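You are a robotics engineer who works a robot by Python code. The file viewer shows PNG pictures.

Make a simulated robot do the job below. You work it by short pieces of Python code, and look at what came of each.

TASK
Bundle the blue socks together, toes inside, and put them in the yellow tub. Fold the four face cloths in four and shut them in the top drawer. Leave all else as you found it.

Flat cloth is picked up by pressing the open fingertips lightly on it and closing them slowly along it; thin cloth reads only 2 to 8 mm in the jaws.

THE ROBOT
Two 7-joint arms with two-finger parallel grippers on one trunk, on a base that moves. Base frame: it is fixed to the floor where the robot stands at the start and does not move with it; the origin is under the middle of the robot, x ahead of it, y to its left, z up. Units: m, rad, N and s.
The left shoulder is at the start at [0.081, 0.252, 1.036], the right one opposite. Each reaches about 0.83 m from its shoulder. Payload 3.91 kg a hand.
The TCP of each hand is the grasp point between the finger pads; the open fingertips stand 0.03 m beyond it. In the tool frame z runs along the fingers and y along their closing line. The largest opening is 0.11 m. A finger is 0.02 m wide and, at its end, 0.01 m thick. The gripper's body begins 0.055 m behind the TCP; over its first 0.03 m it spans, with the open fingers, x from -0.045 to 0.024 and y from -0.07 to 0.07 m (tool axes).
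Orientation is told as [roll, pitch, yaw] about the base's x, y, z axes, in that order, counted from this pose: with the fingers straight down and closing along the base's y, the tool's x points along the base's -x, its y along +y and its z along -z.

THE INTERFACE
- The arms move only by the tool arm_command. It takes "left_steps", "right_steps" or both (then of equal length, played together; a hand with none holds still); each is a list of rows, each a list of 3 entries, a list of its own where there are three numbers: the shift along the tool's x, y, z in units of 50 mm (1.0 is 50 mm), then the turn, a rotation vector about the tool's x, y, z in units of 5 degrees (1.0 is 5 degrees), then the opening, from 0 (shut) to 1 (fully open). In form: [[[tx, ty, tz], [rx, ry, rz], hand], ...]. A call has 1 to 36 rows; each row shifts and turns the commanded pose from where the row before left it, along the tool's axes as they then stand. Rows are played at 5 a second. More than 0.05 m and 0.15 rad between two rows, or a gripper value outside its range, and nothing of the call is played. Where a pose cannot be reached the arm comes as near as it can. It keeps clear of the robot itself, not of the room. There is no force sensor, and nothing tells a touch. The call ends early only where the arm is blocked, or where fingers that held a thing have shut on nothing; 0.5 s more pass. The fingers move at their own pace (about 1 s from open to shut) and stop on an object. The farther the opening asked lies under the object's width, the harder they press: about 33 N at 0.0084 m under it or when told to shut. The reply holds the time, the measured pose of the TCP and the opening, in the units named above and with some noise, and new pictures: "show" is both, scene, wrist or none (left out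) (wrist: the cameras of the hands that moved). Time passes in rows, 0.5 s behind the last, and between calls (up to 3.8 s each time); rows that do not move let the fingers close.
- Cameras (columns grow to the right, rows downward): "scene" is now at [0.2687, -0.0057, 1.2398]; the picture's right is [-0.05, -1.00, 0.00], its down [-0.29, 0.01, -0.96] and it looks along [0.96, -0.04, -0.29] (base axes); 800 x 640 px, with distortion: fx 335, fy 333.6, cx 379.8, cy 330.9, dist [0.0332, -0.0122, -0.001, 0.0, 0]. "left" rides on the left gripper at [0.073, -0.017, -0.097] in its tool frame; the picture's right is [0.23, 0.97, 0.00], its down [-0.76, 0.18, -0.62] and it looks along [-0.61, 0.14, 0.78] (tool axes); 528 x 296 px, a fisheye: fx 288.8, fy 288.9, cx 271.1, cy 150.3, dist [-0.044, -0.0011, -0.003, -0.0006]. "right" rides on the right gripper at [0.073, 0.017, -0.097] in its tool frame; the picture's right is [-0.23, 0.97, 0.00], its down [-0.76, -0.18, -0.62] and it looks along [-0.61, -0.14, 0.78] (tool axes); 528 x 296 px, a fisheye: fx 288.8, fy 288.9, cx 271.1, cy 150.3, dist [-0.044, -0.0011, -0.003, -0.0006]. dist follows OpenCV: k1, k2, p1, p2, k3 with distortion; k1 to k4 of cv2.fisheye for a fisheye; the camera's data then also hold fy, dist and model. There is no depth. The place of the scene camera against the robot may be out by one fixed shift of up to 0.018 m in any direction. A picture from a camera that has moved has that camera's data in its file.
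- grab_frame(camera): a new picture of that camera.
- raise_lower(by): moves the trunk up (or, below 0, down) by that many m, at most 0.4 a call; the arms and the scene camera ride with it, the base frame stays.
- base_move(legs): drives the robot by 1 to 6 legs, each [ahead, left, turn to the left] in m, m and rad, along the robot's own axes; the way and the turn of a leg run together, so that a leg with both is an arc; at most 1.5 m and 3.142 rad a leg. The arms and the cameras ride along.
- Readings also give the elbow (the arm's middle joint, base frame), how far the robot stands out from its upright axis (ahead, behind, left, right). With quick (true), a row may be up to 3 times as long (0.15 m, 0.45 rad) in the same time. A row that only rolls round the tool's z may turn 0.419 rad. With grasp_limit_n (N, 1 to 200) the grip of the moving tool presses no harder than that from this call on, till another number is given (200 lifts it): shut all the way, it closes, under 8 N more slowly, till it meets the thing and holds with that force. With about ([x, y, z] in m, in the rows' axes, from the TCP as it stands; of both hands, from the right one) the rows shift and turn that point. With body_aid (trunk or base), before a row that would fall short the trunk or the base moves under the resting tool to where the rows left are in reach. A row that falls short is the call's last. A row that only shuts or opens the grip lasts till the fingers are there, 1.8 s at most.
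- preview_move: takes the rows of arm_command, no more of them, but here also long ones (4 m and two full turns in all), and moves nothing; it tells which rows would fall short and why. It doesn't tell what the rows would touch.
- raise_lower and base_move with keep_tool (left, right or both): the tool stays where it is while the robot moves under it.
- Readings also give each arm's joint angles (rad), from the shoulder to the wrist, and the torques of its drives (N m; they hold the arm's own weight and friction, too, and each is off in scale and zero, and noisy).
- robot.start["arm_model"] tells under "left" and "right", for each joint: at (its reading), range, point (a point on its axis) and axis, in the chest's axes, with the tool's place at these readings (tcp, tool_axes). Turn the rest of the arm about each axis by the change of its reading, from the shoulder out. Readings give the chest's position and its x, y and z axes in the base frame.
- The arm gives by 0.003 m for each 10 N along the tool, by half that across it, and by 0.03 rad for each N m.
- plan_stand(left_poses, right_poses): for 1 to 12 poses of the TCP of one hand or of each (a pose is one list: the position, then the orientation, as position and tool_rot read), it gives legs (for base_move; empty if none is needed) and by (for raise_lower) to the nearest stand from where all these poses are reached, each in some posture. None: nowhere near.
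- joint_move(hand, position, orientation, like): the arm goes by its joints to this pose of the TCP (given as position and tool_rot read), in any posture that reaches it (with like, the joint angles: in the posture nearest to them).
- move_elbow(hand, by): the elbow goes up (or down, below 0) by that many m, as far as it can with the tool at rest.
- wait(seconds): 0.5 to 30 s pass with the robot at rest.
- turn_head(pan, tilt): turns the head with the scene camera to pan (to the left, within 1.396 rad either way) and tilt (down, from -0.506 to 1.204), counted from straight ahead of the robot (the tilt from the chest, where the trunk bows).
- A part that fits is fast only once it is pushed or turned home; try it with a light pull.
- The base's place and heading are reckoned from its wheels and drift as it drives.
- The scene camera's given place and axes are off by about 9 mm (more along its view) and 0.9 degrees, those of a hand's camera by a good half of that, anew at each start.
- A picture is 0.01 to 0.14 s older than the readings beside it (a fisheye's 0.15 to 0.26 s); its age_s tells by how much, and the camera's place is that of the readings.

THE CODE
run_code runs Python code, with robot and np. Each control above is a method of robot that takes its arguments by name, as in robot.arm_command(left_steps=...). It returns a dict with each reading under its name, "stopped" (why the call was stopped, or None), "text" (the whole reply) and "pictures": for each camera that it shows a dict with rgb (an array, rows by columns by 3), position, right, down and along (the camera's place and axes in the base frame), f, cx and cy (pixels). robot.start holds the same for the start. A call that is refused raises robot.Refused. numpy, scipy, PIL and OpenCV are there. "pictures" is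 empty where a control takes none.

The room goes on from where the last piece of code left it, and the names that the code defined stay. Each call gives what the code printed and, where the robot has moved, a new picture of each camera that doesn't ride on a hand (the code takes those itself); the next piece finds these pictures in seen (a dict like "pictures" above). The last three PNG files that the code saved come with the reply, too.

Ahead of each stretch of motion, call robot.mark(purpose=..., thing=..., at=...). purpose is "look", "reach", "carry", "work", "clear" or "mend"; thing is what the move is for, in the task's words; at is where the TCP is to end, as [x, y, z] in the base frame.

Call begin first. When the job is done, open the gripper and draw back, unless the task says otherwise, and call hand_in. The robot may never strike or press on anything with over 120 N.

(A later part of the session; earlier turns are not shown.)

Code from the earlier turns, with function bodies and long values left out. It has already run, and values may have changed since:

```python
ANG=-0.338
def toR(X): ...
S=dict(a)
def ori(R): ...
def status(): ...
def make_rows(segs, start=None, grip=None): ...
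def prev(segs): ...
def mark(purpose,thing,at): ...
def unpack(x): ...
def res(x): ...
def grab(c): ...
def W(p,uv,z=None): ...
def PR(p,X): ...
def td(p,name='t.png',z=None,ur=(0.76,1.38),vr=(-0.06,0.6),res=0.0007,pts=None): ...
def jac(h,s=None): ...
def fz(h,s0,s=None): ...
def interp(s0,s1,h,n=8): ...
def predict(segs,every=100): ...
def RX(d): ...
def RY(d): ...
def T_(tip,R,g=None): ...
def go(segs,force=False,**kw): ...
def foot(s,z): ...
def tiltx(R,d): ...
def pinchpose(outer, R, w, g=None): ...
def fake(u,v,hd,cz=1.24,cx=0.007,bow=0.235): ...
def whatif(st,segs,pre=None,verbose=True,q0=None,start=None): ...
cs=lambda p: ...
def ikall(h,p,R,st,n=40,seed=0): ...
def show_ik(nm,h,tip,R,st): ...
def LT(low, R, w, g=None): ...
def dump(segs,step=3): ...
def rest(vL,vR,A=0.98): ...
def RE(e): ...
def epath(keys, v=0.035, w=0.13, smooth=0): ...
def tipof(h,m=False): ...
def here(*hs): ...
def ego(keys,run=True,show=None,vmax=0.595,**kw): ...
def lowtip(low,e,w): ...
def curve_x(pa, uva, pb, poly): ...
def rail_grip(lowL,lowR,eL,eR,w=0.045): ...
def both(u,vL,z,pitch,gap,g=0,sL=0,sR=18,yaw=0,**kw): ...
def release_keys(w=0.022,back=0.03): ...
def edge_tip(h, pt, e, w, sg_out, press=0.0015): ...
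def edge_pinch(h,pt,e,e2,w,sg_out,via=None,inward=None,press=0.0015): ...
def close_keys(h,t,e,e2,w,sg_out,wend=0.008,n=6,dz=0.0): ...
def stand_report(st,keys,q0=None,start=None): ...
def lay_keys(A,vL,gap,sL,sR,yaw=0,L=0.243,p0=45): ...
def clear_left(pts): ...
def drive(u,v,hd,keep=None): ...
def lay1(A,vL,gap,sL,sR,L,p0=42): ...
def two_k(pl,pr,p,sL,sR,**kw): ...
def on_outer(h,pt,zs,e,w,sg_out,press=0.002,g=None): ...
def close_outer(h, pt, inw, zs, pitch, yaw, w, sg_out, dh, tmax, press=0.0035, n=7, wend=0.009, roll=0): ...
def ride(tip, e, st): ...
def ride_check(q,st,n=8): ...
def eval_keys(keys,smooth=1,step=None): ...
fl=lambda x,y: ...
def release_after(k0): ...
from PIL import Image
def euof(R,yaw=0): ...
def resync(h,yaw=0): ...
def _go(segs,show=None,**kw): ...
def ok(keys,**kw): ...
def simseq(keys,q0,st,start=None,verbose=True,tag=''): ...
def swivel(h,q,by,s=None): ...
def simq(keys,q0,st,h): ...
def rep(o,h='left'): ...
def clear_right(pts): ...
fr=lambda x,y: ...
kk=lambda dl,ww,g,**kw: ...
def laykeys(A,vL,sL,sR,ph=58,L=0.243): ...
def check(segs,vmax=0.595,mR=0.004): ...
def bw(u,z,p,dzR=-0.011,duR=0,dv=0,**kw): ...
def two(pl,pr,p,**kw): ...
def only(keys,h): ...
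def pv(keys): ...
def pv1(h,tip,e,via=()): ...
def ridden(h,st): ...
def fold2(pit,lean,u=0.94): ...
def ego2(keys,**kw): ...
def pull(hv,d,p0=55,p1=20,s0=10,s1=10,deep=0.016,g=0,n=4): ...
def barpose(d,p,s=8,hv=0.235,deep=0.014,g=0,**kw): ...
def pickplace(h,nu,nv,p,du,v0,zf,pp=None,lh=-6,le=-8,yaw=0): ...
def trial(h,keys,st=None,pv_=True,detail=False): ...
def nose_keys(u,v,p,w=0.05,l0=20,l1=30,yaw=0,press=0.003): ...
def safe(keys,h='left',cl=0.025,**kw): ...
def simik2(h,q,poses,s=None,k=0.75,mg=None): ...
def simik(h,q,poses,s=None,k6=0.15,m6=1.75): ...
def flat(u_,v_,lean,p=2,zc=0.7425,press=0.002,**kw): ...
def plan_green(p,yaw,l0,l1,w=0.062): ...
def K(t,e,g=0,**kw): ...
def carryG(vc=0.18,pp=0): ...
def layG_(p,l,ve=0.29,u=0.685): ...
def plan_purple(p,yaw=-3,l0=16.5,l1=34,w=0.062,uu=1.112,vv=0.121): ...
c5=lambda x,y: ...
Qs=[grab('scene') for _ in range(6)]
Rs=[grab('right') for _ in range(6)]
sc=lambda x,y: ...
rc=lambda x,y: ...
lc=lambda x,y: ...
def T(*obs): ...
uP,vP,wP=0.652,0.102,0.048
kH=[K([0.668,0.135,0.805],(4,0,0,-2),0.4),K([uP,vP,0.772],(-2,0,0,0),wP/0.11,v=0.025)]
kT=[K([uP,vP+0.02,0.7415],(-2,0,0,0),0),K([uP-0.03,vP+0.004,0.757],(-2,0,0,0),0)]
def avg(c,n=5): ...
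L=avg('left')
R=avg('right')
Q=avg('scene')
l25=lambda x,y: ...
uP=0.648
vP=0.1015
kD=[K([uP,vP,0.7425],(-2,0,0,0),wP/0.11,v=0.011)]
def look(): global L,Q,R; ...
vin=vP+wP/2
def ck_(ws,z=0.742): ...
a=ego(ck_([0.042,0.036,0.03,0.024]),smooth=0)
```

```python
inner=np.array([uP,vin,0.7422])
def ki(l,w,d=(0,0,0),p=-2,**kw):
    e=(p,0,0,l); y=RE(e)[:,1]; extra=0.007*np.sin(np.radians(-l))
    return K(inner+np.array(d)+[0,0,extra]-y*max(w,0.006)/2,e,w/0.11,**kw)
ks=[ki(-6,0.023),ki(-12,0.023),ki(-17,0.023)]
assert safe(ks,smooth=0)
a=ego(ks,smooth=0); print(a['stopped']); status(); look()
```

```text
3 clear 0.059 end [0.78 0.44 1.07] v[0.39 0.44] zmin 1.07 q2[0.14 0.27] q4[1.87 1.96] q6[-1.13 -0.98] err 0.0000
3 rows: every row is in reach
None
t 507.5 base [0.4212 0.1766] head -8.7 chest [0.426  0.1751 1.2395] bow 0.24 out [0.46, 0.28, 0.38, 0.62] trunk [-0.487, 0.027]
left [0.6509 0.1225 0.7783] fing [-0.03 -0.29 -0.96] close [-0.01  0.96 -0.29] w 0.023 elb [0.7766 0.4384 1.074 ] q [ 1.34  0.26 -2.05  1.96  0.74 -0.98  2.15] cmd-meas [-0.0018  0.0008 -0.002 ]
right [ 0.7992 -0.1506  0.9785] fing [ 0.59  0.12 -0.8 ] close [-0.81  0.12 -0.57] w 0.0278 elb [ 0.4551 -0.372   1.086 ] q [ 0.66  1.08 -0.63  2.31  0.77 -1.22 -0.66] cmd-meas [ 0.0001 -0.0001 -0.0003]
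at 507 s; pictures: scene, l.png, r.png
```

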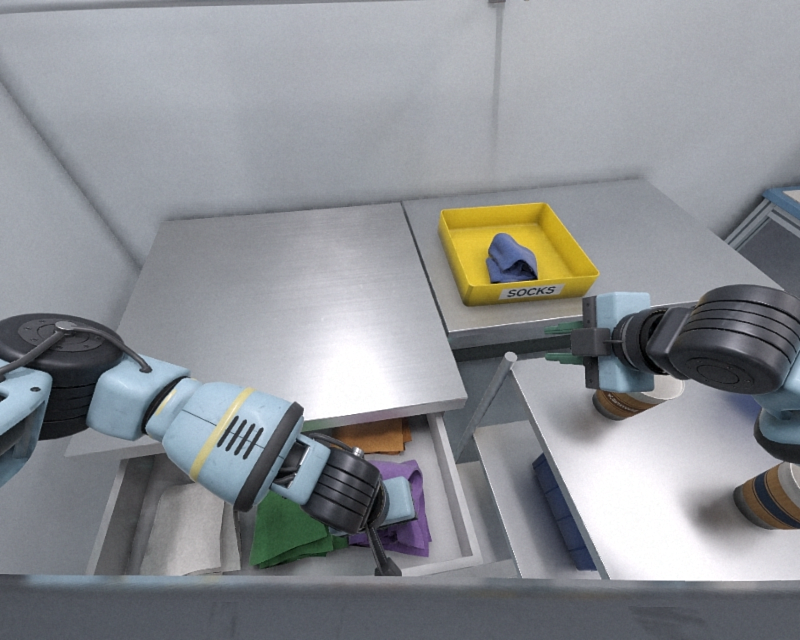

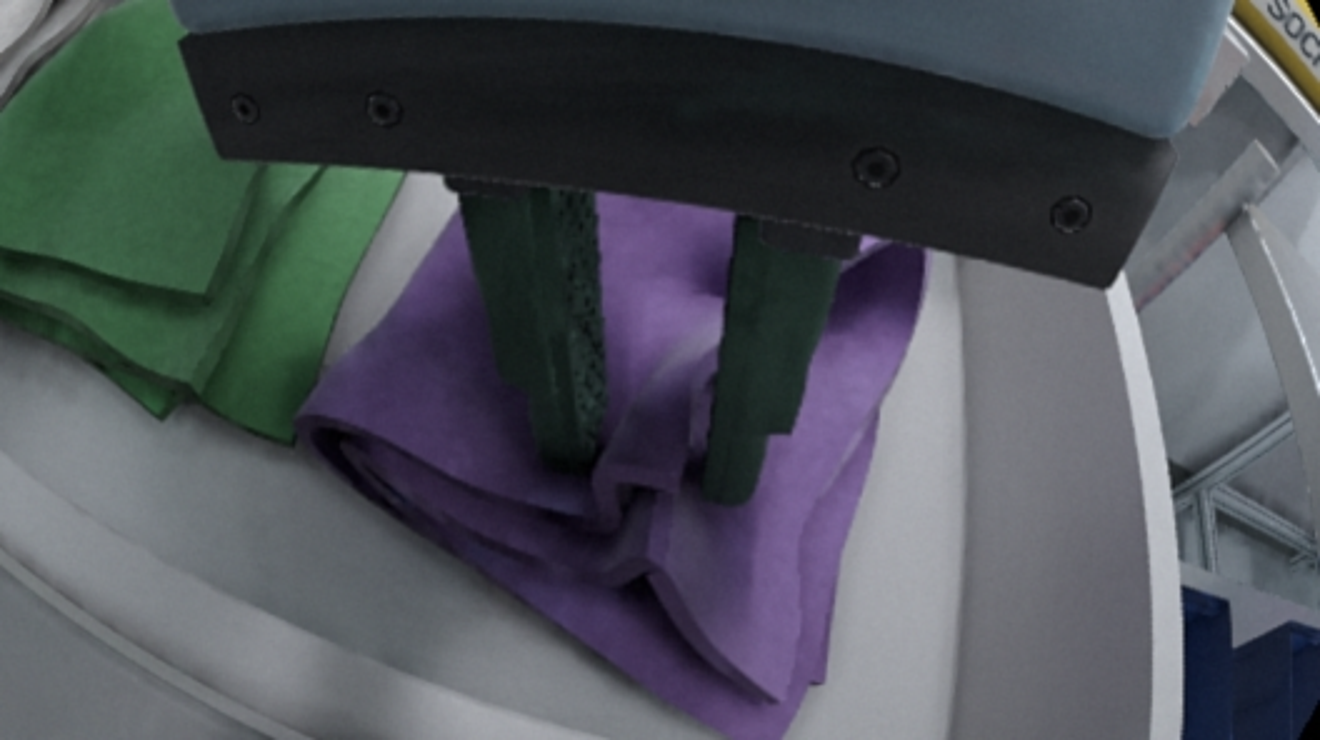

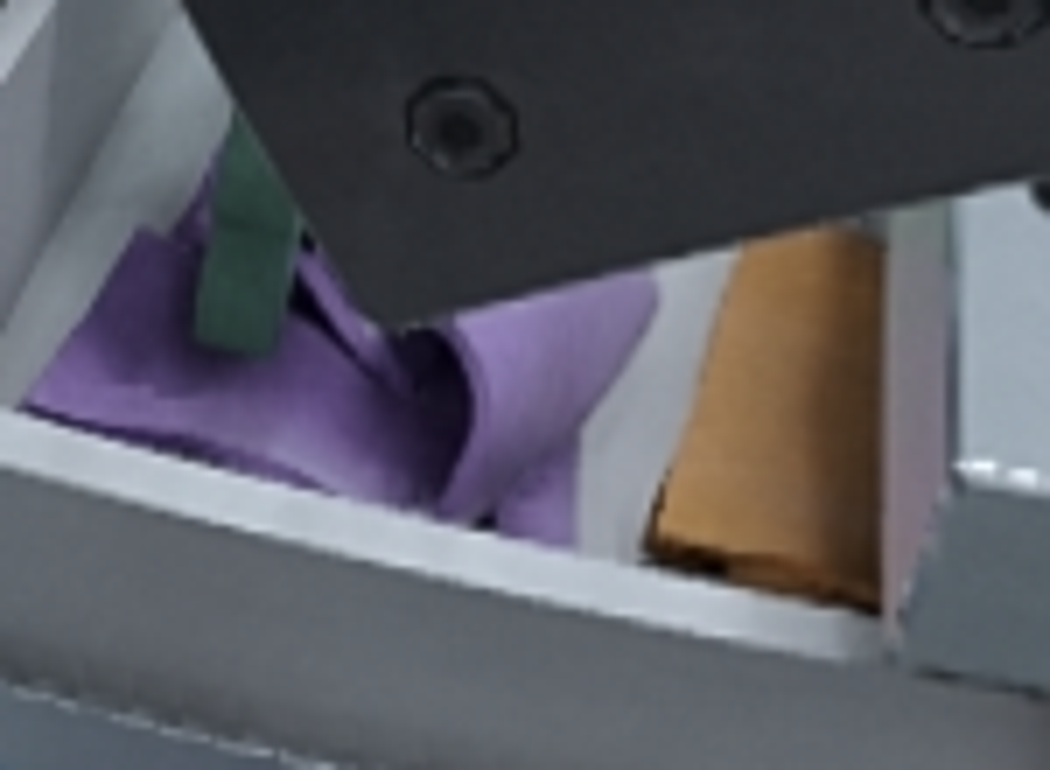

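```python
ks=[ki(-8,0.023),ki(0,0.023,d=(0,0,-0.0005)),ki(2,0.023,d=(0,0,-0.0005))]+[ki(1.5,w,d=(0,0,-0.0005)) for w in(0.03,0.037,0.044,0.051)]
for k in ks: print(np.round(k['left'][0],4))
assert safe(ks,smooth=0)
a=ego(ks,smooth=0); print(a['stopped']); status(); look()
```

```text
[0.6481 0.1141 0.7448]
[0.648  0.114  0.7417]
[0.648  0.114  0.7411]
[0.648  0.1105 0.7411]
[0.648 0.107 0.741]
[0.648  0.1035 0.7409]
[0.648  0.1    0.7408]
9 clear 0.059 end [0.77 0.35 1.08] v[0.35 0.42] zmin 1.08 q2[0.01 0.21] q4[1.74 1.93] q6[-1.22 -1.04] err 0.0000
9 rows: every row is in reach
None
t 509.5 base [0.4212 0.1766] head -8.7 chest [0.4259 0.1755 1.2395] bow 0.24 out [0.46, 0.28, 0.32, 0.62] trunk [-0.487, 0.027]
left [0.6505 0.0999 0.7726] fing [-0.03  0.03 -1.  ] close [-0.    1.    0.03] w 0.0515 elb [0.7735 0.3535 1.082 ] q [ 1.37  0.01 -2.04  1.74  1.08 -1.23  2.07] cmd-meas [-0.0014 -0.0007 -0.0018]
right [ 0.7992 -0.1503  0.9786] fing [ 0.59  0.12 -0.8 ] close [-0.81  0.12 -0.57] w 0.0278 elb [ 0.4551 -0.372   1.086 ] q [ 0.66  1.08 -0.63  2.31  0.77 -1.22 -0.66] cmd-meas [ 0.0001 -0.0004 -0.0004]
at 510 s; pictures: scene, l.png, r.png
```

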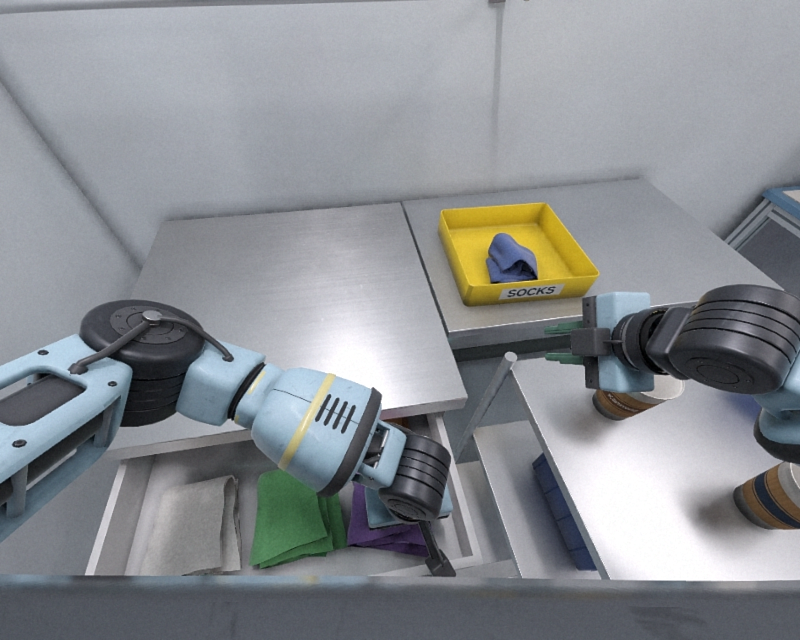

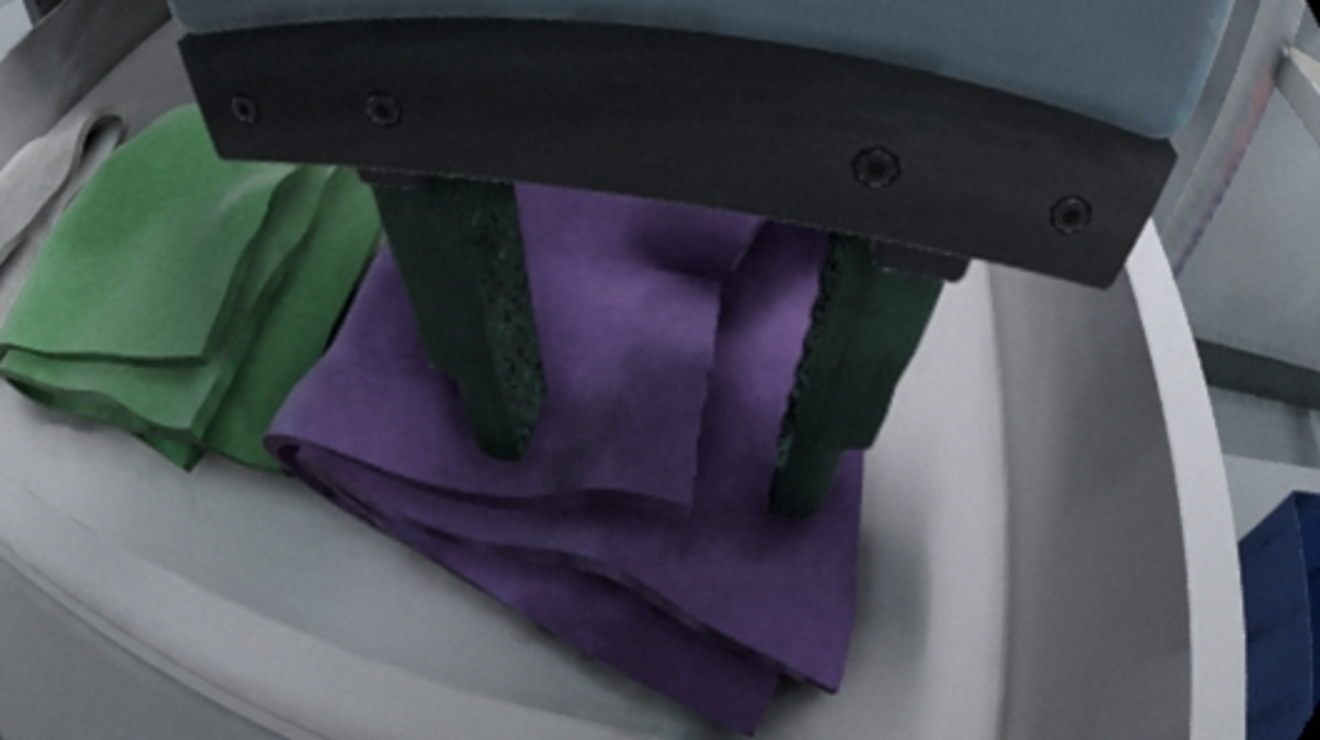

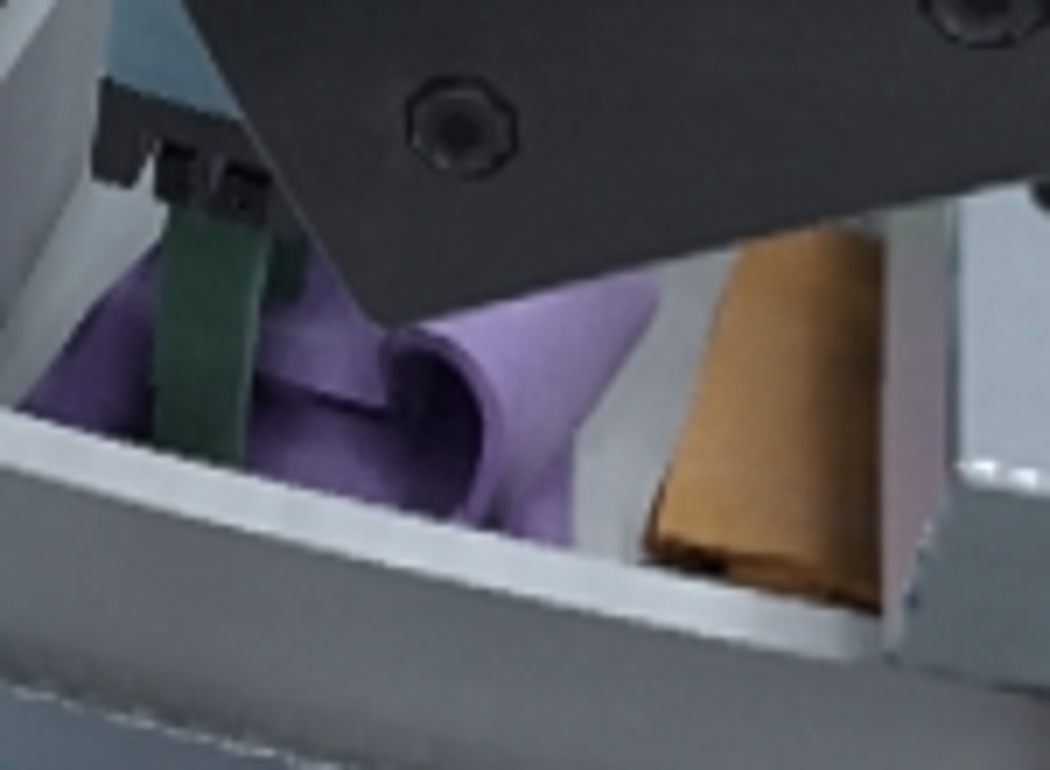

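```python
lz=lambda w,h=0.0045: -np.degrees(np.arcsin(h/(w+0.007)))
ks=[ki(1.5,0.057,d=(0,0,-0.0005)),ki(-6,0.057),ki(-6.5,0.048)]+[ki(lz(w),w) for w in(0.041,0.035,0.029,0.024)]
assert safe(ks,smooth=0)
a=ego(ks,smooth=0); print(a['stopped']); status(); look()
```

```text
8 clear 0.058 end [0.78 0.4  1.08] v[0.35 0.40] zmin 1.08 q2[0.00 0.16] q4[1.72 1.89] q6[-1.23 -1.10] err 0.0002
8 rows: every row is in reach
None
t 511.7 base [0.4211 0.1764] head -8.7 chest [0.4259 0.1751 1.2394] bow 0.24 out [0.46, 0.28, 0.35, 0.62] trunk [-0.487, 0.027]
left [0.6506 0.1171 0.7763] fing [-0.03 -0.14 -0.99] close [-0.    0.99 -0.14] w 0.0232 elb [0.7799 0.4024 1.0811] q [ 1.37  0.16 -2.06  1.89  0.9  -1.09  2.12] cmd-meas [-0.0015  0.0009 -0.0017]
right [ 0.7992 -0.1505  0.9787] fing [ 0.59  0.12 -0.8 ] close [-0.81  0.12 -0.57] w 0.0278 elb [ 0.4551 -0.372   1.086 ] q [ 0.66  1.08 -0.63  2.31  0.77 -1.22 -0.66] cmd-meas [ 0.0001 -0.0002 -0.0005]
at 512 s; pictures: scene, l.png, r.png
```

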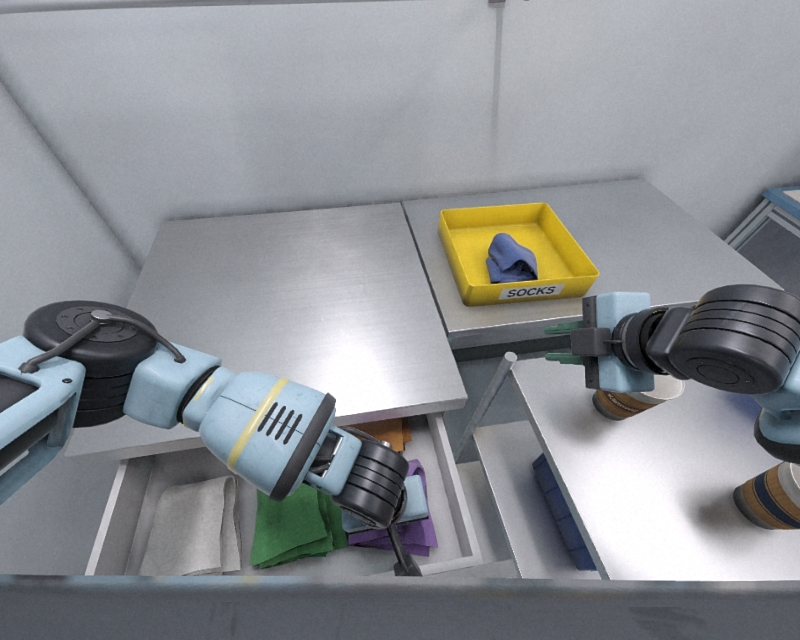

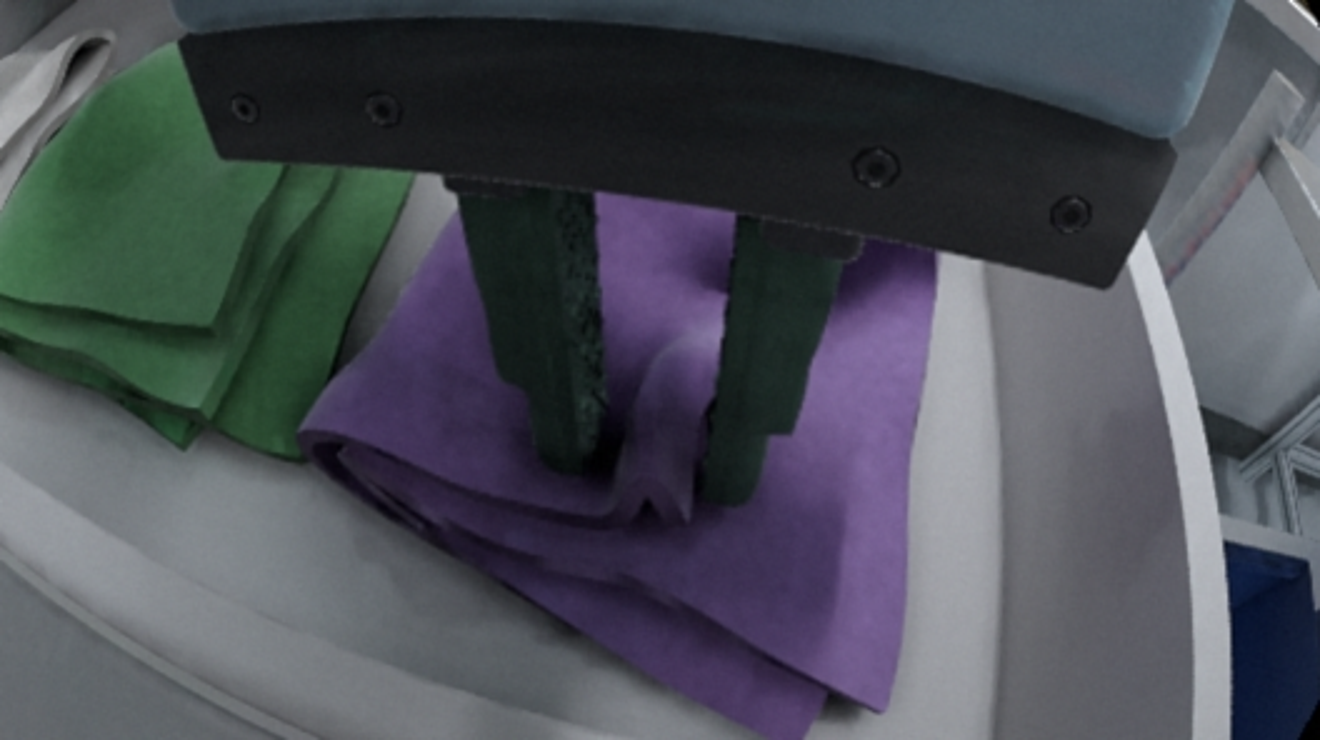

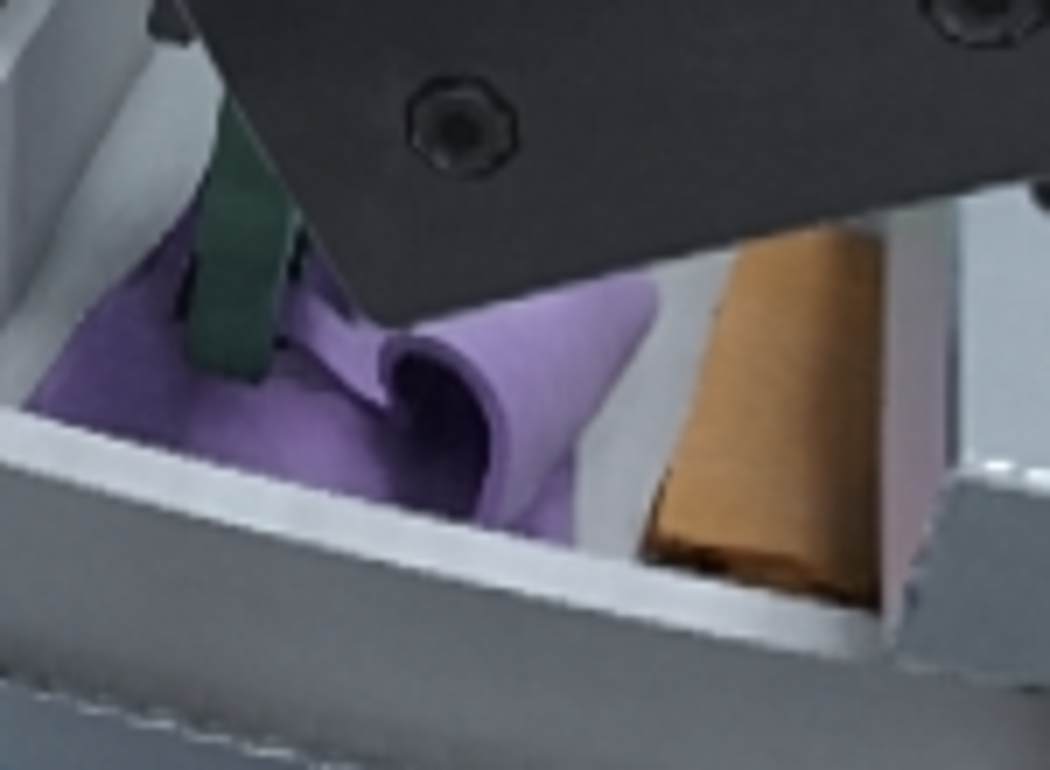

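```python
ks=[ki(-9,0.017),ki(-10,0.01),ki(-10,0),dict(ki(-10,0),n=2)]
kP=[ki(-10,0,d=(-0.004,-0.002,0.010)),ki(-10,0,d=(-0.014,-0.007,0.014)),ki(-10,0,d=(-0.026,-0.012,0.014))]
assert safe(ks+kP,smooth=0)
a=ego(ks+kP,smooth=0); print(a['stopped']); status(); look()
Image.fromarray(Q['rgb'][440:580,330:470]).resize((980,980),Image.BICUBIC).save('c.png')
```

```text
8 clear 0.059 end [0.78 0.4  1.08] v[0.40 0.42] zmin 1.08 q2[0.15 0.20] q4[1.90 1.97] q6[-1.13 -1.07] err 0.0001
8 rows: every row is in reach
None
t 513.7 base [0.4211 0.1764] head -8.7 chest [0.4261 0.1748 1.2393] bow 0.24 out [0.46, 0.28, 0.35, 0.62] trunk [-0.487, 0.027]
left [0.6246 0.1157 0.7872] fing [-0.03 -0.18 -0.98] close [-0.01  0.98 -0.18] w 0.0047 elb [0.7771 0.4006 1.0759] q [ 1.36  0.15 -2.06  1.97  0.83 -1.13  2.22] cmd-meas [-0.0015  0.0001  0.0003]
right [ 0.7992 -0.1507  0.9787] fing [ 0.59  0.12 -0.8 ] close [-0.81  0.12 -0.57] w 0.0278 elb [ 0.4551 -0.372   1.086 ] q [ 0.66  1.08 -0.63  2.31  0.77 -1.22 -0.66] cmd-meas [ 0.0001  0.     -0.0005]
at 514 s; pictures: scene, l.png, r.png, c.png
```

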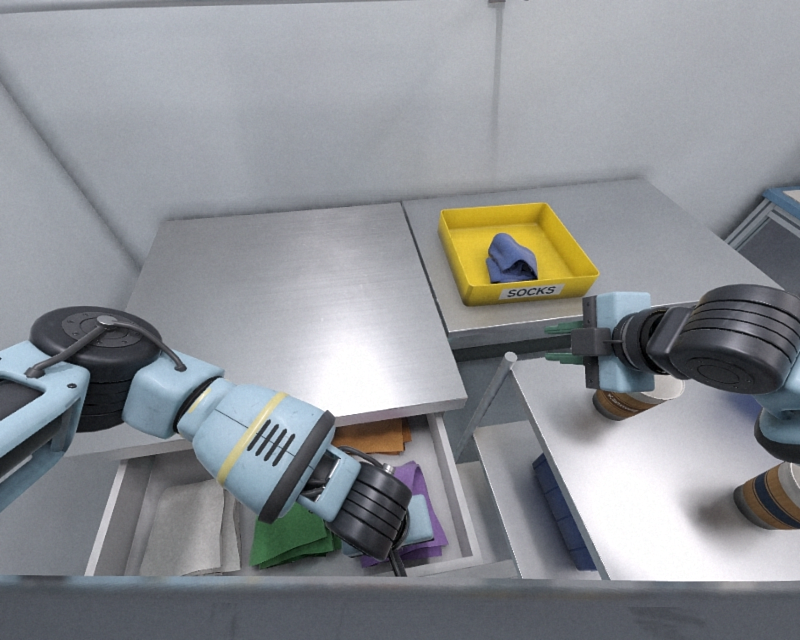

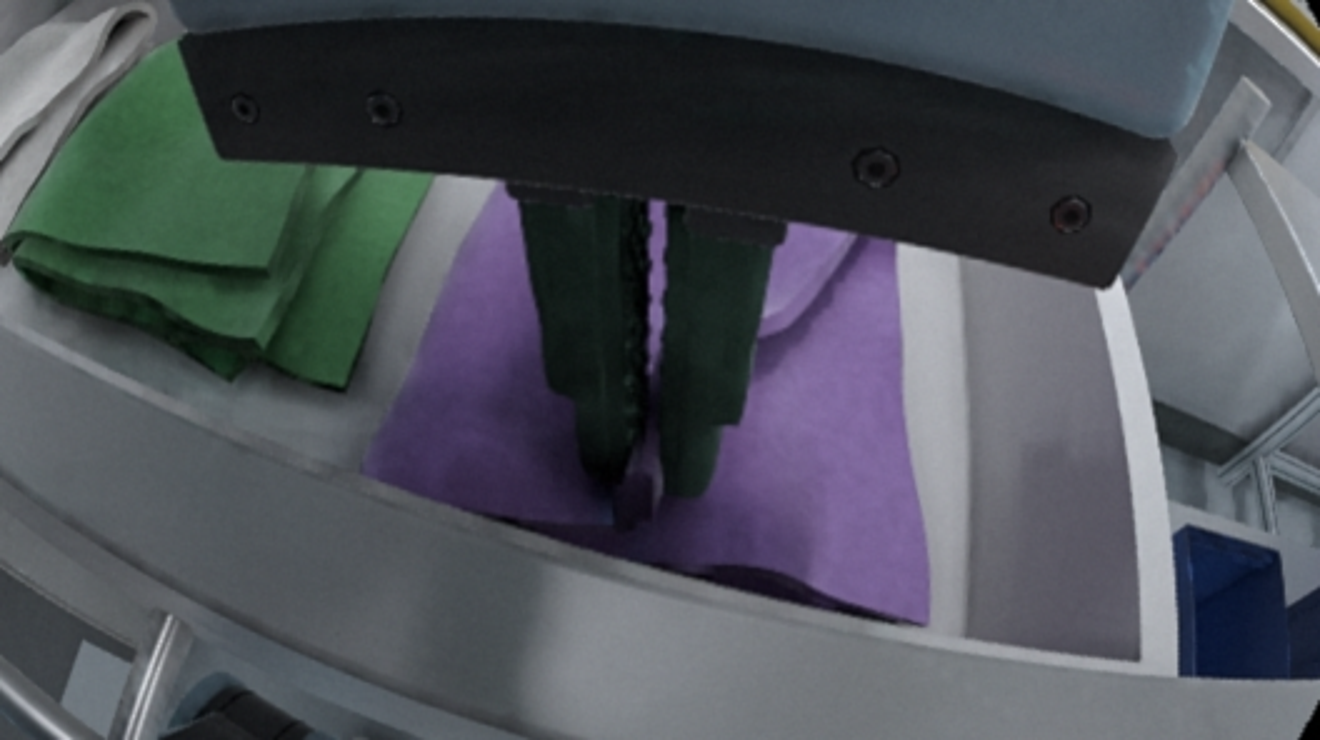

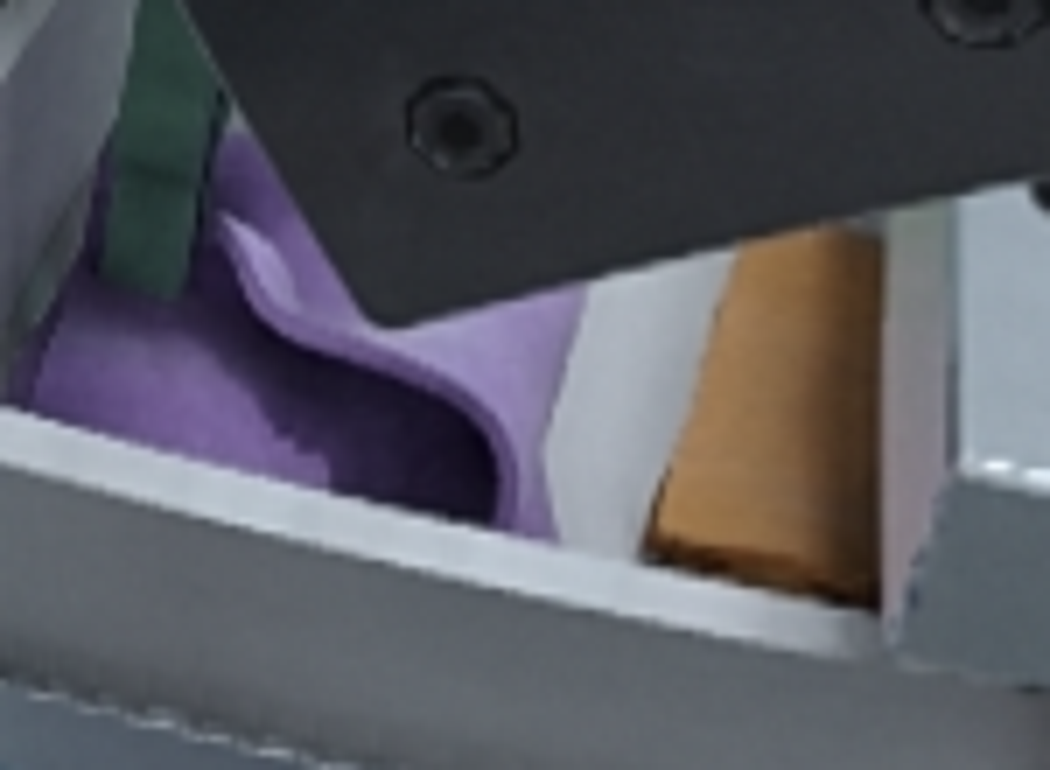

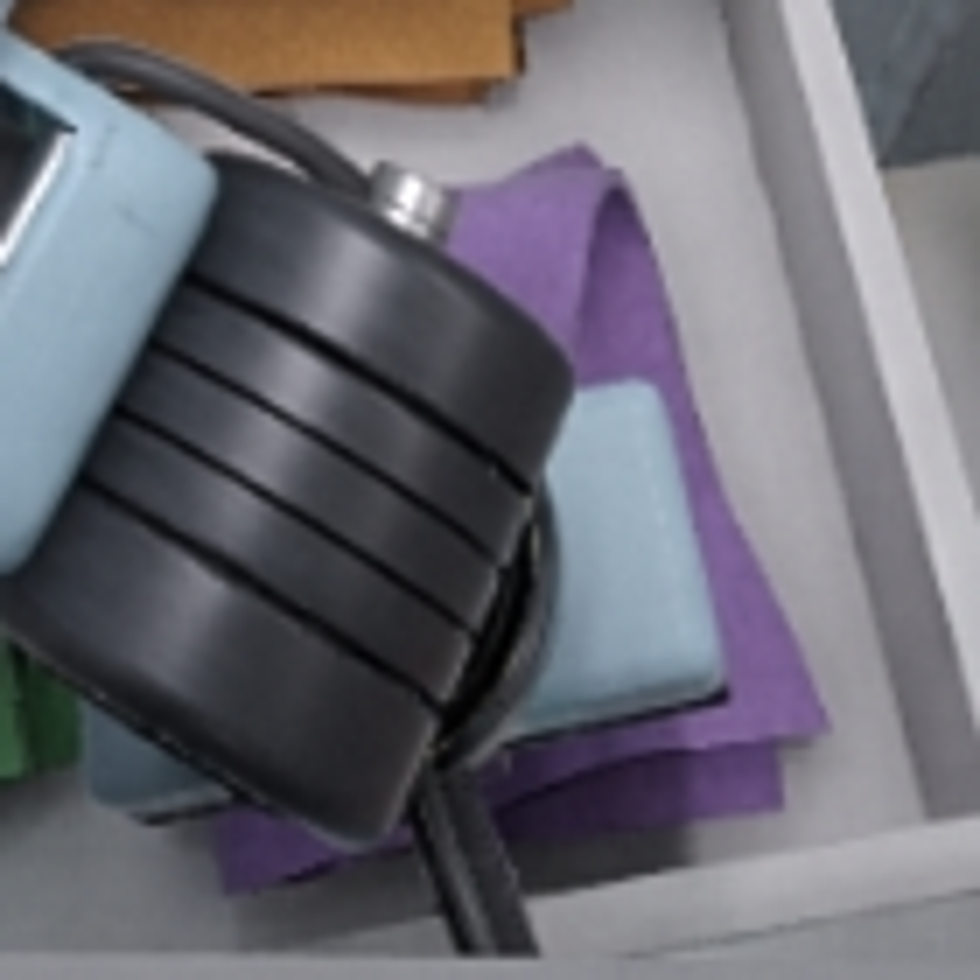

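```python
d0=np.array([-0.025,-0.015,0.011])
kR=[ki(-10,0,d=d0),ki(-11,0.02,d=d0),ki(-12,0.04,d=d0+[0,0.002,0]),ki(-12,0.046,d=d0+[0,0.004,0.002]),K([0.63,0.105,0.785],(0,0,0,-8),0.42,v=0.02),K([0.665,0.125,0.83],(3,0,0,-4),0.42)]
assert safe(kR,smooth=0)
mark('clear','purple face cloth',[0.665,0.127,0.86])
a=ego(kR,smooth=0); print(a['stopped']); status(); look()
Image.fromarray(Q['rgb'][440:580,330:470]).resize((980,980),Image.BICUBIC).save('c.png')
```

```text
8 clear 0.059 end [0.8  0.4  1.13] v[0.39 0.40] zmin 1.07 q2[0.12 0.16] q4[1.94 2.08] q6[-1.31 -1.11] err 0.0001
8 rows: every row is in reach
None
t 515.8 base [0.4211 0.1765] head -8.7 chest [0.4261 0.1752 1.2394] bow 0.24 out [0.46, 0.28, 0.35, 0.62] trunk [-0.487, 0.027]
left [0.6642 0.1275 0.8601] fing [ 0.05 -0.07 -1.  ] close [ 0.    1.   -0.07] w 0.0457 elb [0.8009 0.3991 1.132 ] q [ 1.53  0.16 -1.97  2.08  1.02 -1.31  2.2 ] cmd-meas [-0.0008 -0.0004 -0.0002]
right [ 0.7992 -0.1505  0.9783] fing [ 0.59  0.12 -0.8 ] close [-0.81  0.12 -0.57] w 0.0278 elb [ 0.4551 -0.372   1.086 ] q [ 0.66  1.08 -0.63  2.31  0.77 -1.22 -0.66] cmd-meas [ 0.0001 -0.0002 -0.0001]
at 516 s; pictures: scene, l.png, r.png, c.png
```

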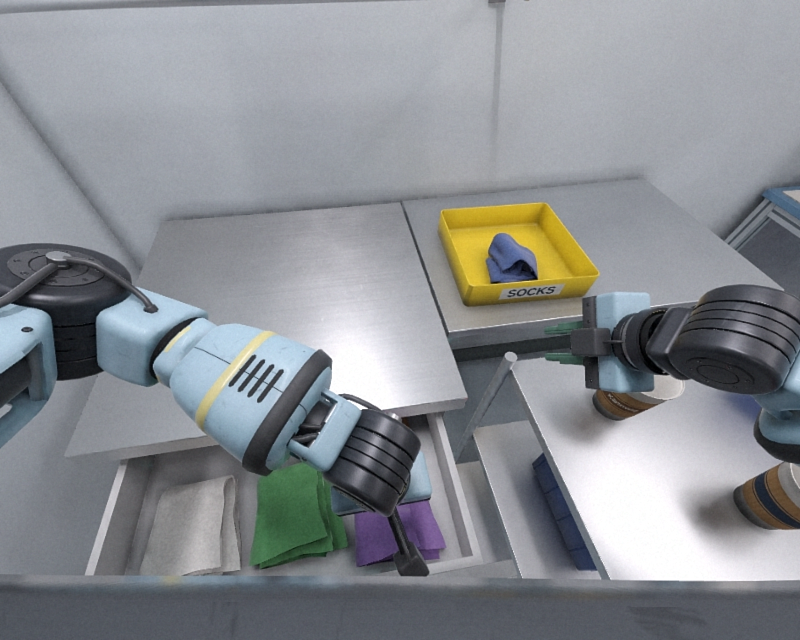

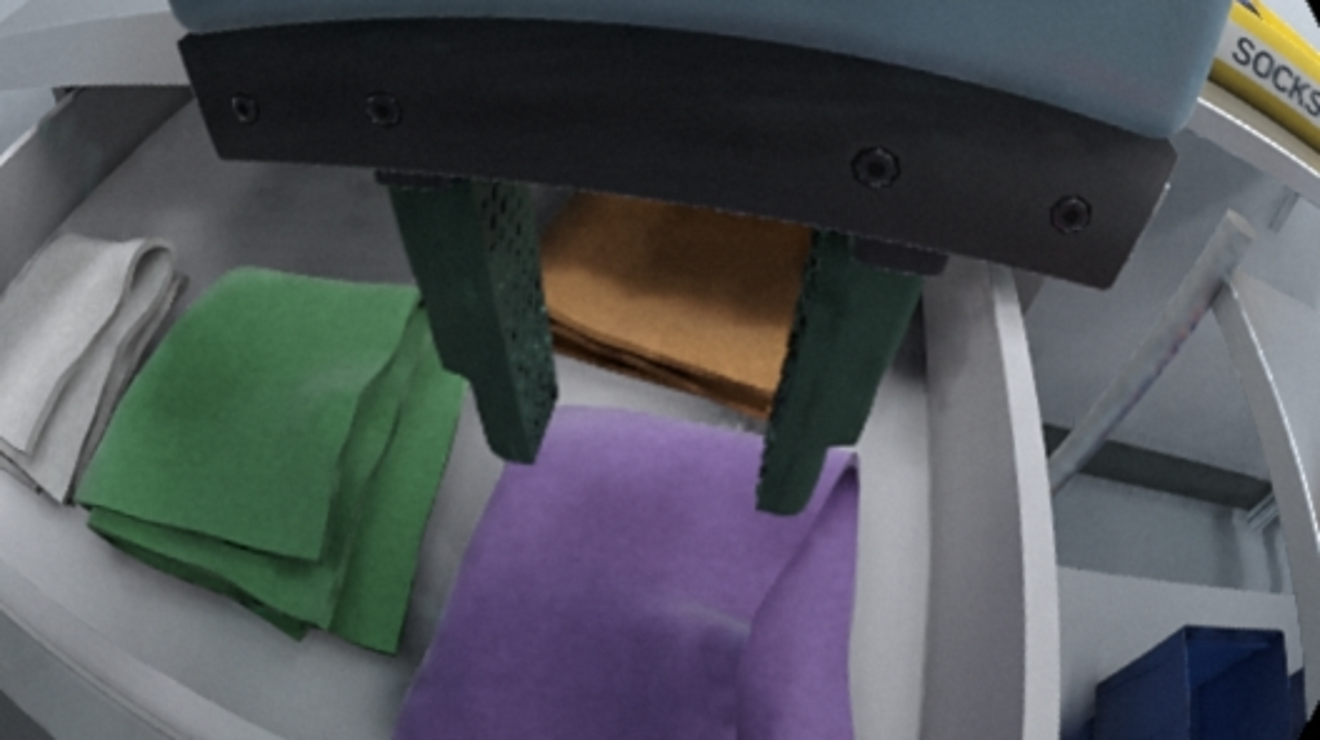

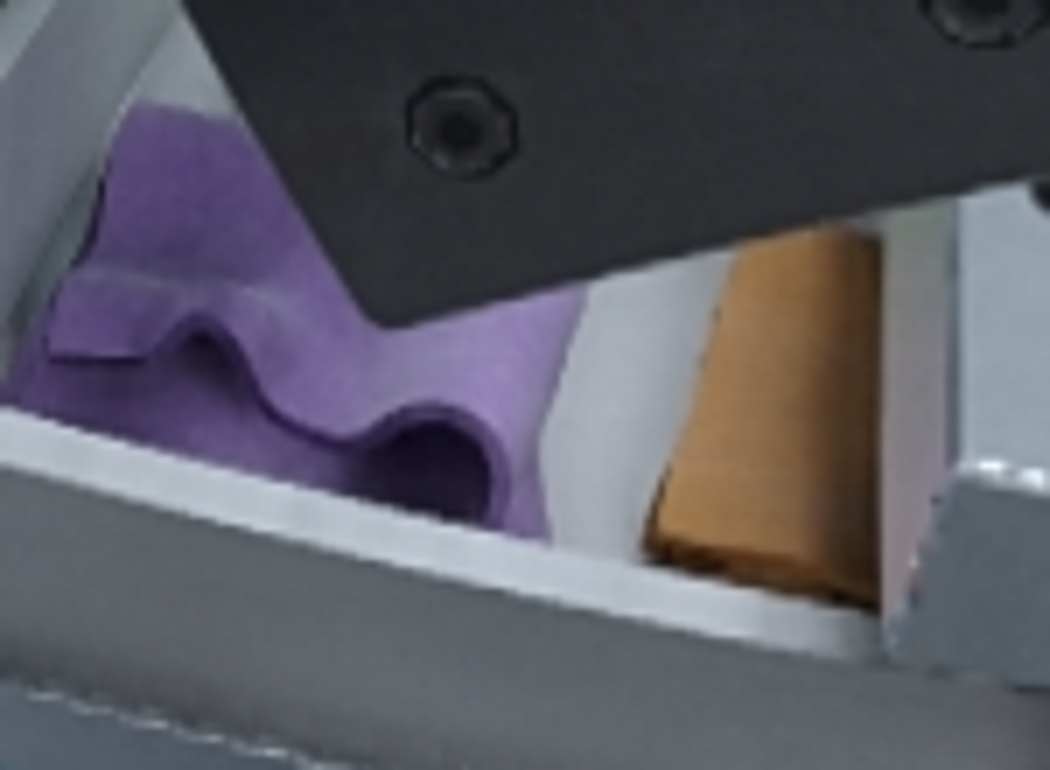

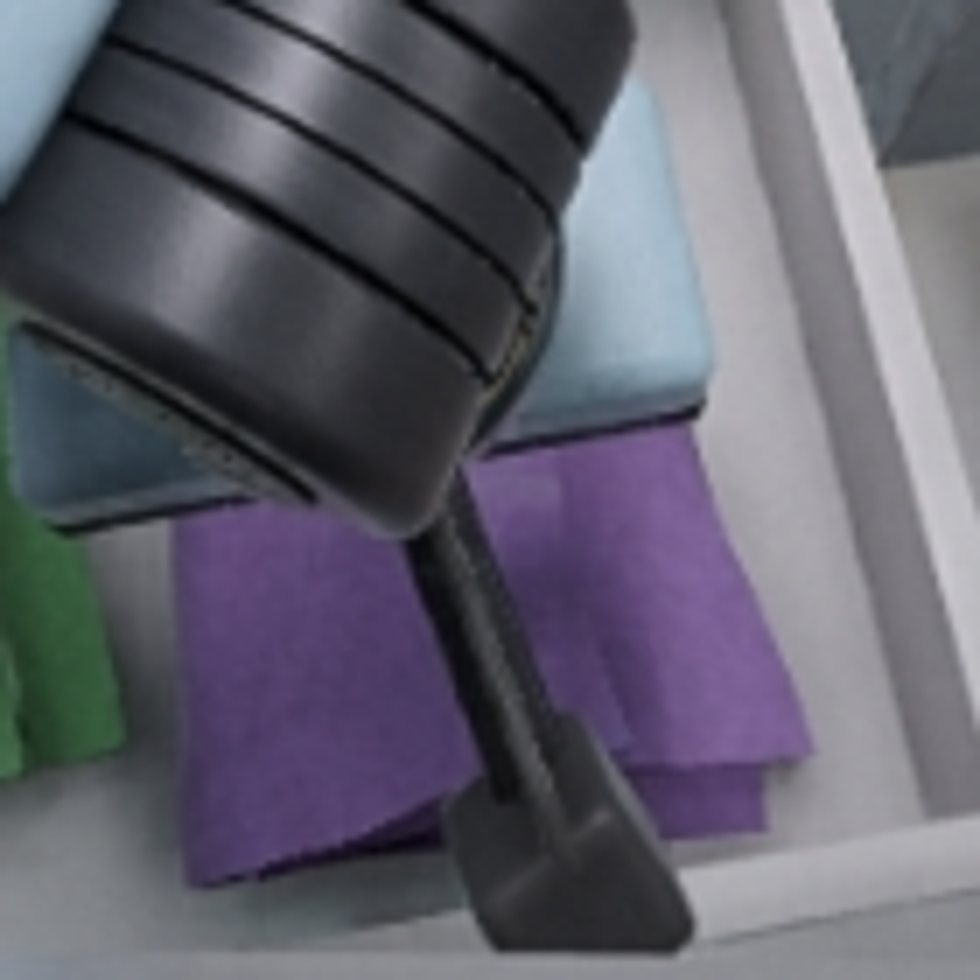

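```python
def tipc(uc,v,zc,p,yaw=0,l=0):
    # tip centre so that the foremost corner of the shut fingertips touches the plane u=uc
    e=(p,yaw,0,l); R_=RE(e); fw=max((R_[:,0]*a+R_[:,1]*b)[0] for a in(-0.009,0.009) for b in(-0.007,0.007))
    return K([uc-fw,v,zc],e,0)
for p0,yaw in[(5,0),(5,-45),(5,-90)]:
    ks=[K([0.63,0.15,0.868],(3,yaw/3,0,0),0.2),K([0.55,0.17,0.868],(p0,yaw*0.8,0,0),0),K([0.535,0.18,0.84],(p0,yaw,0,0),0),tipc(0.552,0.18,0.805,p0,yaw)]
    sg=ego(ks,run=False); rows,traj=make_rows(sg); o=simik('left',S['left_joint angles'],traj['left'][1:]); print(p0,yaw,rep(o,'left'),np.round(o[-1][0],2)); print(prev(sg)['text'][:600])
```

```text
5 0 clear 0.058 end [0.77 0.35 1.08] v[0.34 0.39] zmin 1.08 q2[-0.03 0.15] q4[2.16 2.38] q6[-1.60 -1.38] err 0.0000 [ 1.39 -0.   -2.18  2.28  0.82 -1.51  2.62]
8 rows: left hand would fall short: row 4, 5, 6 (row 4: the arm would meet the robot's body; short by 0.017 m and 0.0 rad; no clear posture reaches the last pose from here; it does with the base -0.071 m ahead and 0.071 to the left; it does with the tool turned by [0.175, 0.489, 0.0] rad about the base axes; with body_aid the robot looks for a place from which the rows are in reach)
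left hand would fall short: row 4, 5, 6 (row 4: the arm would meet the robot's body; short by 0.017 m and 0.0 rad; no clear posture reaches the last pose from here; it does with the base -0.071 m ahead and 0.071 to the left; it does with the tool turned by [0.175, 0.489, 0.0] rad about the base axes; with body_aid the robot looks for a place from which the rows are in reach)
5 -45 clear 0.058 end [0.78 0.34 1.11] v[0.33 0.40] zmin 1.11 q2[-0.07 0.15] q4[2.13 2.41] q6[-1.46 -1.34] err 0.0000 [ 1.49 -0.04 -2.26  2.31  0.78 -1.37  1.94]
10 rows: left hand would fall short: row 5, 6, 7, 8 (row 5: the arm would meet the robot's body; short by 0.021 m and 0.087 rad; no clear posture reaches the last pose from here; it does with the base -0.071 m ahead and 0.071 to the left; it does with the tool turned by [0.175, 0.489, -0.035] rad about the base axes; with body_aid the robot looks for a place from which the rows are in reach)
left hand would fall short: row 5, 6, 7, 8 (row 5: the arm would meet the robot's body; short by 0.021 m and 0.087 rad; no clear posture reaches the last pose from here; it does with the base -0.071 m ahead and 0.071 to the left; it does with the tool turned by [0.175, 0.489, -0.035] rad about the base axes; with body_aid the robot looks for a place from which the rows are in reach)
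5 -90 clear 0.058 end [0.79 0.33 1.15] v[0.32 0.40] zmin 1.14 q2[-0.09 0.15] q4[2.11 2.42] q6[-1.33 -1.19] err 0.0000 [ 1.6  -0.05 -2.31  2.32  0.8  -1.19  1.19]
16 rows: left hand would fall short: row 9, 10, 11 (row 9: the arm would meet the robot's body; short by 0.009 m and 0.07 rad; another posture of the arm reaches the last pose; with body_aid the robot looks for a place from which the rows are in reach)
left hand would fall short: row 9, 10, 11 (row 9: the arm would meet the robot's body; short by 0.009 m and 0.07 rad; another posture of the arm reaches the last pose; with body_aid the robot looks for a place from which the rows are in reach)
at 516 s; pictures: scene
```

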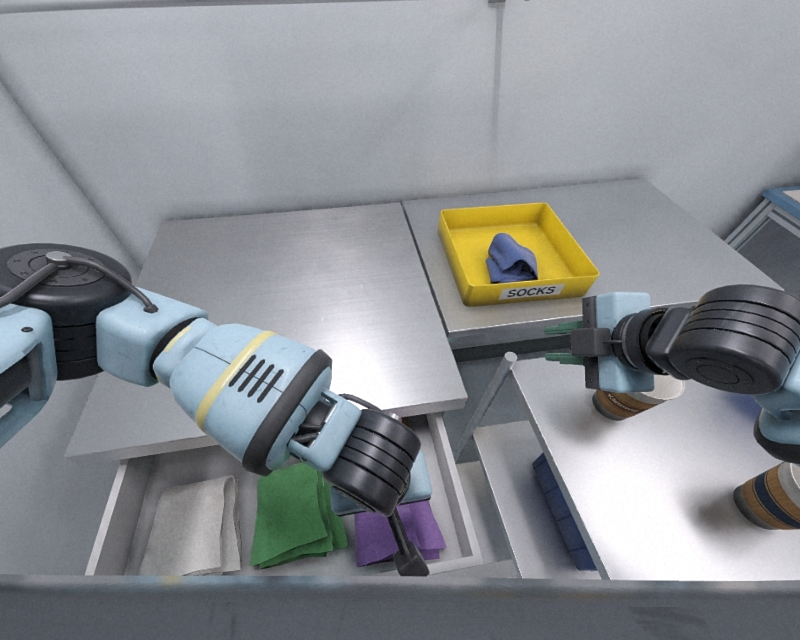

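```python
b=S['robot x, y, heading']; b0=toR(b[:2]); hd=np.degrees(b[2]-ANG); hv=np.array([np.cos(np.radians(hd)),np.sin(np.radians(hd)),0])
back=0.095; st=(*(b0-back*hv[:2]),hd); print(st)
def shift(ks,d): return [dict(k,left=(k['left'][0]+d,)+tuple(k['left'][1:])) for k in ks]
def pushkeys(v=0.17,z=0.80,ps=(10,20,33,46,57,62),l=0):
    us=(0.556,0.60,0.66,0.72,0.775,0.812)
    return [tipc(a,v,z-0.008*i/5,p,0,l) for i,(a,p) in enumerate(zip(us,ps))]
kUp=[K([0.645,0.14,0.865],(5,0,0,-2),0)]
for v_,ps in[(0.17,(10,20,33,46,57,62)),(0.2,(8,16,28,42,55,62)),(0.14,(10,20,33,46,57,62))]:
    kA=[K([0.538,v_,0.845],(7,0,0,0),0),tipc(0.548,v_,0.805,ps[0])]
    ks=kA+pushkeys(v_,ps=ps)
    sg=ego(kUp+shift(ks,back*hv),run=False); prev(sg)
    o0=simq([here('left')]+kUp,S['left_joint angles'],(*b0,hd),'left'); q=o0[-1][0]
    o=simq(shift(kUp,-back*hv)+ks,q,st,'left'); print(v_,rep(o,'left'))
    for x in o[::2]: print('   ',np.round(x[0],2),np.round(x[1][3],2),np.round(x[1][5],2),round(clear_left(x[1]),3))
print(ride_check(q,st))
```

```text
(np.float64(0.32718598778244085), np.float64(0.19090614995834332), np.float64(-8.70895848598851))
16 rows: every row is in reach
0.17 clear 0.051 end [0.69 0.4  1.09] v[0.38 0.40] zmin 1.09 q2[0.06 0.14] q4[1.62 2.23] q6[-1.63 -1.43] err 0.0000
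    [ 1.58  0.14 -1.94  2.21  1.05 -1.43  2.32] [0.71 0.4  1.15] [0.53 0.16 1.08] 0.051
    [ 1.51  0.1  -2.06  2.19  0.92 -1.46  2.4 ] [0.7  0.39 1.12] [0.51 0.17 1.04] 0.053
    [ 1.48  0.09 -2.11  2.13  0.85 -1.43  2.39] [0.7  0.39 1.11] [0.51 0.17 1.02] 0.053
    [ 1.51  0.08 -2.16  2.1   0.74 -1.49  2.42] [0.7  0.39 1.12] [0.52 0.17 1.01] 0.054
    [ 1.52  0.06 -2.22  2.02  0.57 -1.56  2.43] [0.7  0.38 1.13] [0.53 0.17 0.98] 0.054
    [ 1.5   0.06 -2.27  1.89  0.39 -1.62  2.41] [0.7  0.38 1.12] [0.56 0.17 0.95] 0.054
    [ 1.46  0.07 -2.29  1.74  0.21 -1.63  2.38] [0.69 0.39 1.1 ] [0.59 0.17 0.91] 0.054
    [ 1.41  0.1  -2.26  1.62  0.1  -1.59  2.32] [0.69 0.4  1.09] [0.61 0.17 0.9 ] 0.053
17 rows: every row is in reach
0.2 clear 0.046 end [0.69 0.43 1.09] v[0.40 0.43] zmin 1.09 q2[0.14 0.19] q4[1.70 2.31] q6[-1.61 -1.40] err 0.0000
    [ 1.58  0.14 -1.94  2.21  1.05 -1.43  2.32] [0.71 0.4  1.15] [0.53 0.16 1.08] 0.051
    [ 1.55  0.19 -2.05  2.31  0.94 -1.47  2.4 ] [0.71 0.42 1.14] [0.51 0.2  1.06] 0.047
    [ 1.48  0.18 -2.12  2.23  0.83 -1.43  2.39] [0.7  0.42 1.11] [0.51 0.2  1.02] 0.047
    [ 1.5   0.19 -2.14  2.19  0.79 -1.42  2.37] [0.71 0.43 1.12] [0.52 0.2  1.01] 0.046
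    [ 1.53  0.19 -2.18  2.13  0.66 -1.47  2.37] [0.71 0.43 1.13] [0.54 0.2  1.  ] 0.046
    [ 1.53  0.18 -2.23  2.04  0.48 -1.54  2.37] [0.71 0.42 1.13] [0.56 0.2  0.98] 0.047
    [ 1.49  0.18 -2.27  1.91  0.28 -1.6   2.36] [0.7  0.42 1.11] [0.58 0.2  0.94] 0.047
    [ 1.43  0.18 -2.27  1.76  0.11 -1.61  2.33] [0.7  0.43 1.1 ] [0.6  0.2  0.91] 0.046
16 rows: every row is in reach
0.14 clear 0.051 end [0.69 0.37 1.09] v[0.35 0.40] zmin 1.09 q2[-0.03 0.14] q4[1.54 2.21] q6[-1.61 -1.43] err 0.0000
    [ 1.58  0.14 -1.94  2.21  1.05 -1.43  2.32] [0.71 0.4  1.15] [0.53 0.16 1.08] 0.051
    [ 1.5   0.02 -2.03  2.1   0.96 -1.46  2.38] [0.7  0.37 1.12] [0.51 0.14 1.04] 0.056
    [ 1.47  0.02 -2.08  2.05  0.9  -1.43  2.37] [0.69 0.37 1.11] [0.51 0.14 1.02] 0.056
    [ 1.51 -0.   -2.13  2.01  0.78 -1.48  2.4 ] [0.7  0.36 1.12] [0.52 0.14 1.01] 0.057
    [ 1.53 -0.02 -2.21  1.93  0.63 -1.54  2.42] [0.7  0.36 1.13] [0.53 0.14 0.98] 0.058
    [ 1.51 -0.03 -2.27  1.81  0.46 -1.59  2.42] [0.69 0.35 1.12] [0.56 0.14 0.95] 0.058
    [ 1.47 -0.02 -2.3   1.66  0.28 -1.61  2.39] [0.69 0.36 1.11] [0.59 0.14 0.91] 0.058
    [ 1.42  0.   -2.27  1.54  0.17 -1.57  2.33] [0.69 0.37 1.09] [0.61 0.14 0.9 ] 0.057
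([0.06, 0.057, 0.055, 0.054, 0.053, 0.053, 0.052, 0.051, 0.051], array([0.7125, 0.4038, 1.1488]))
at 516 s; pictures: scene
```

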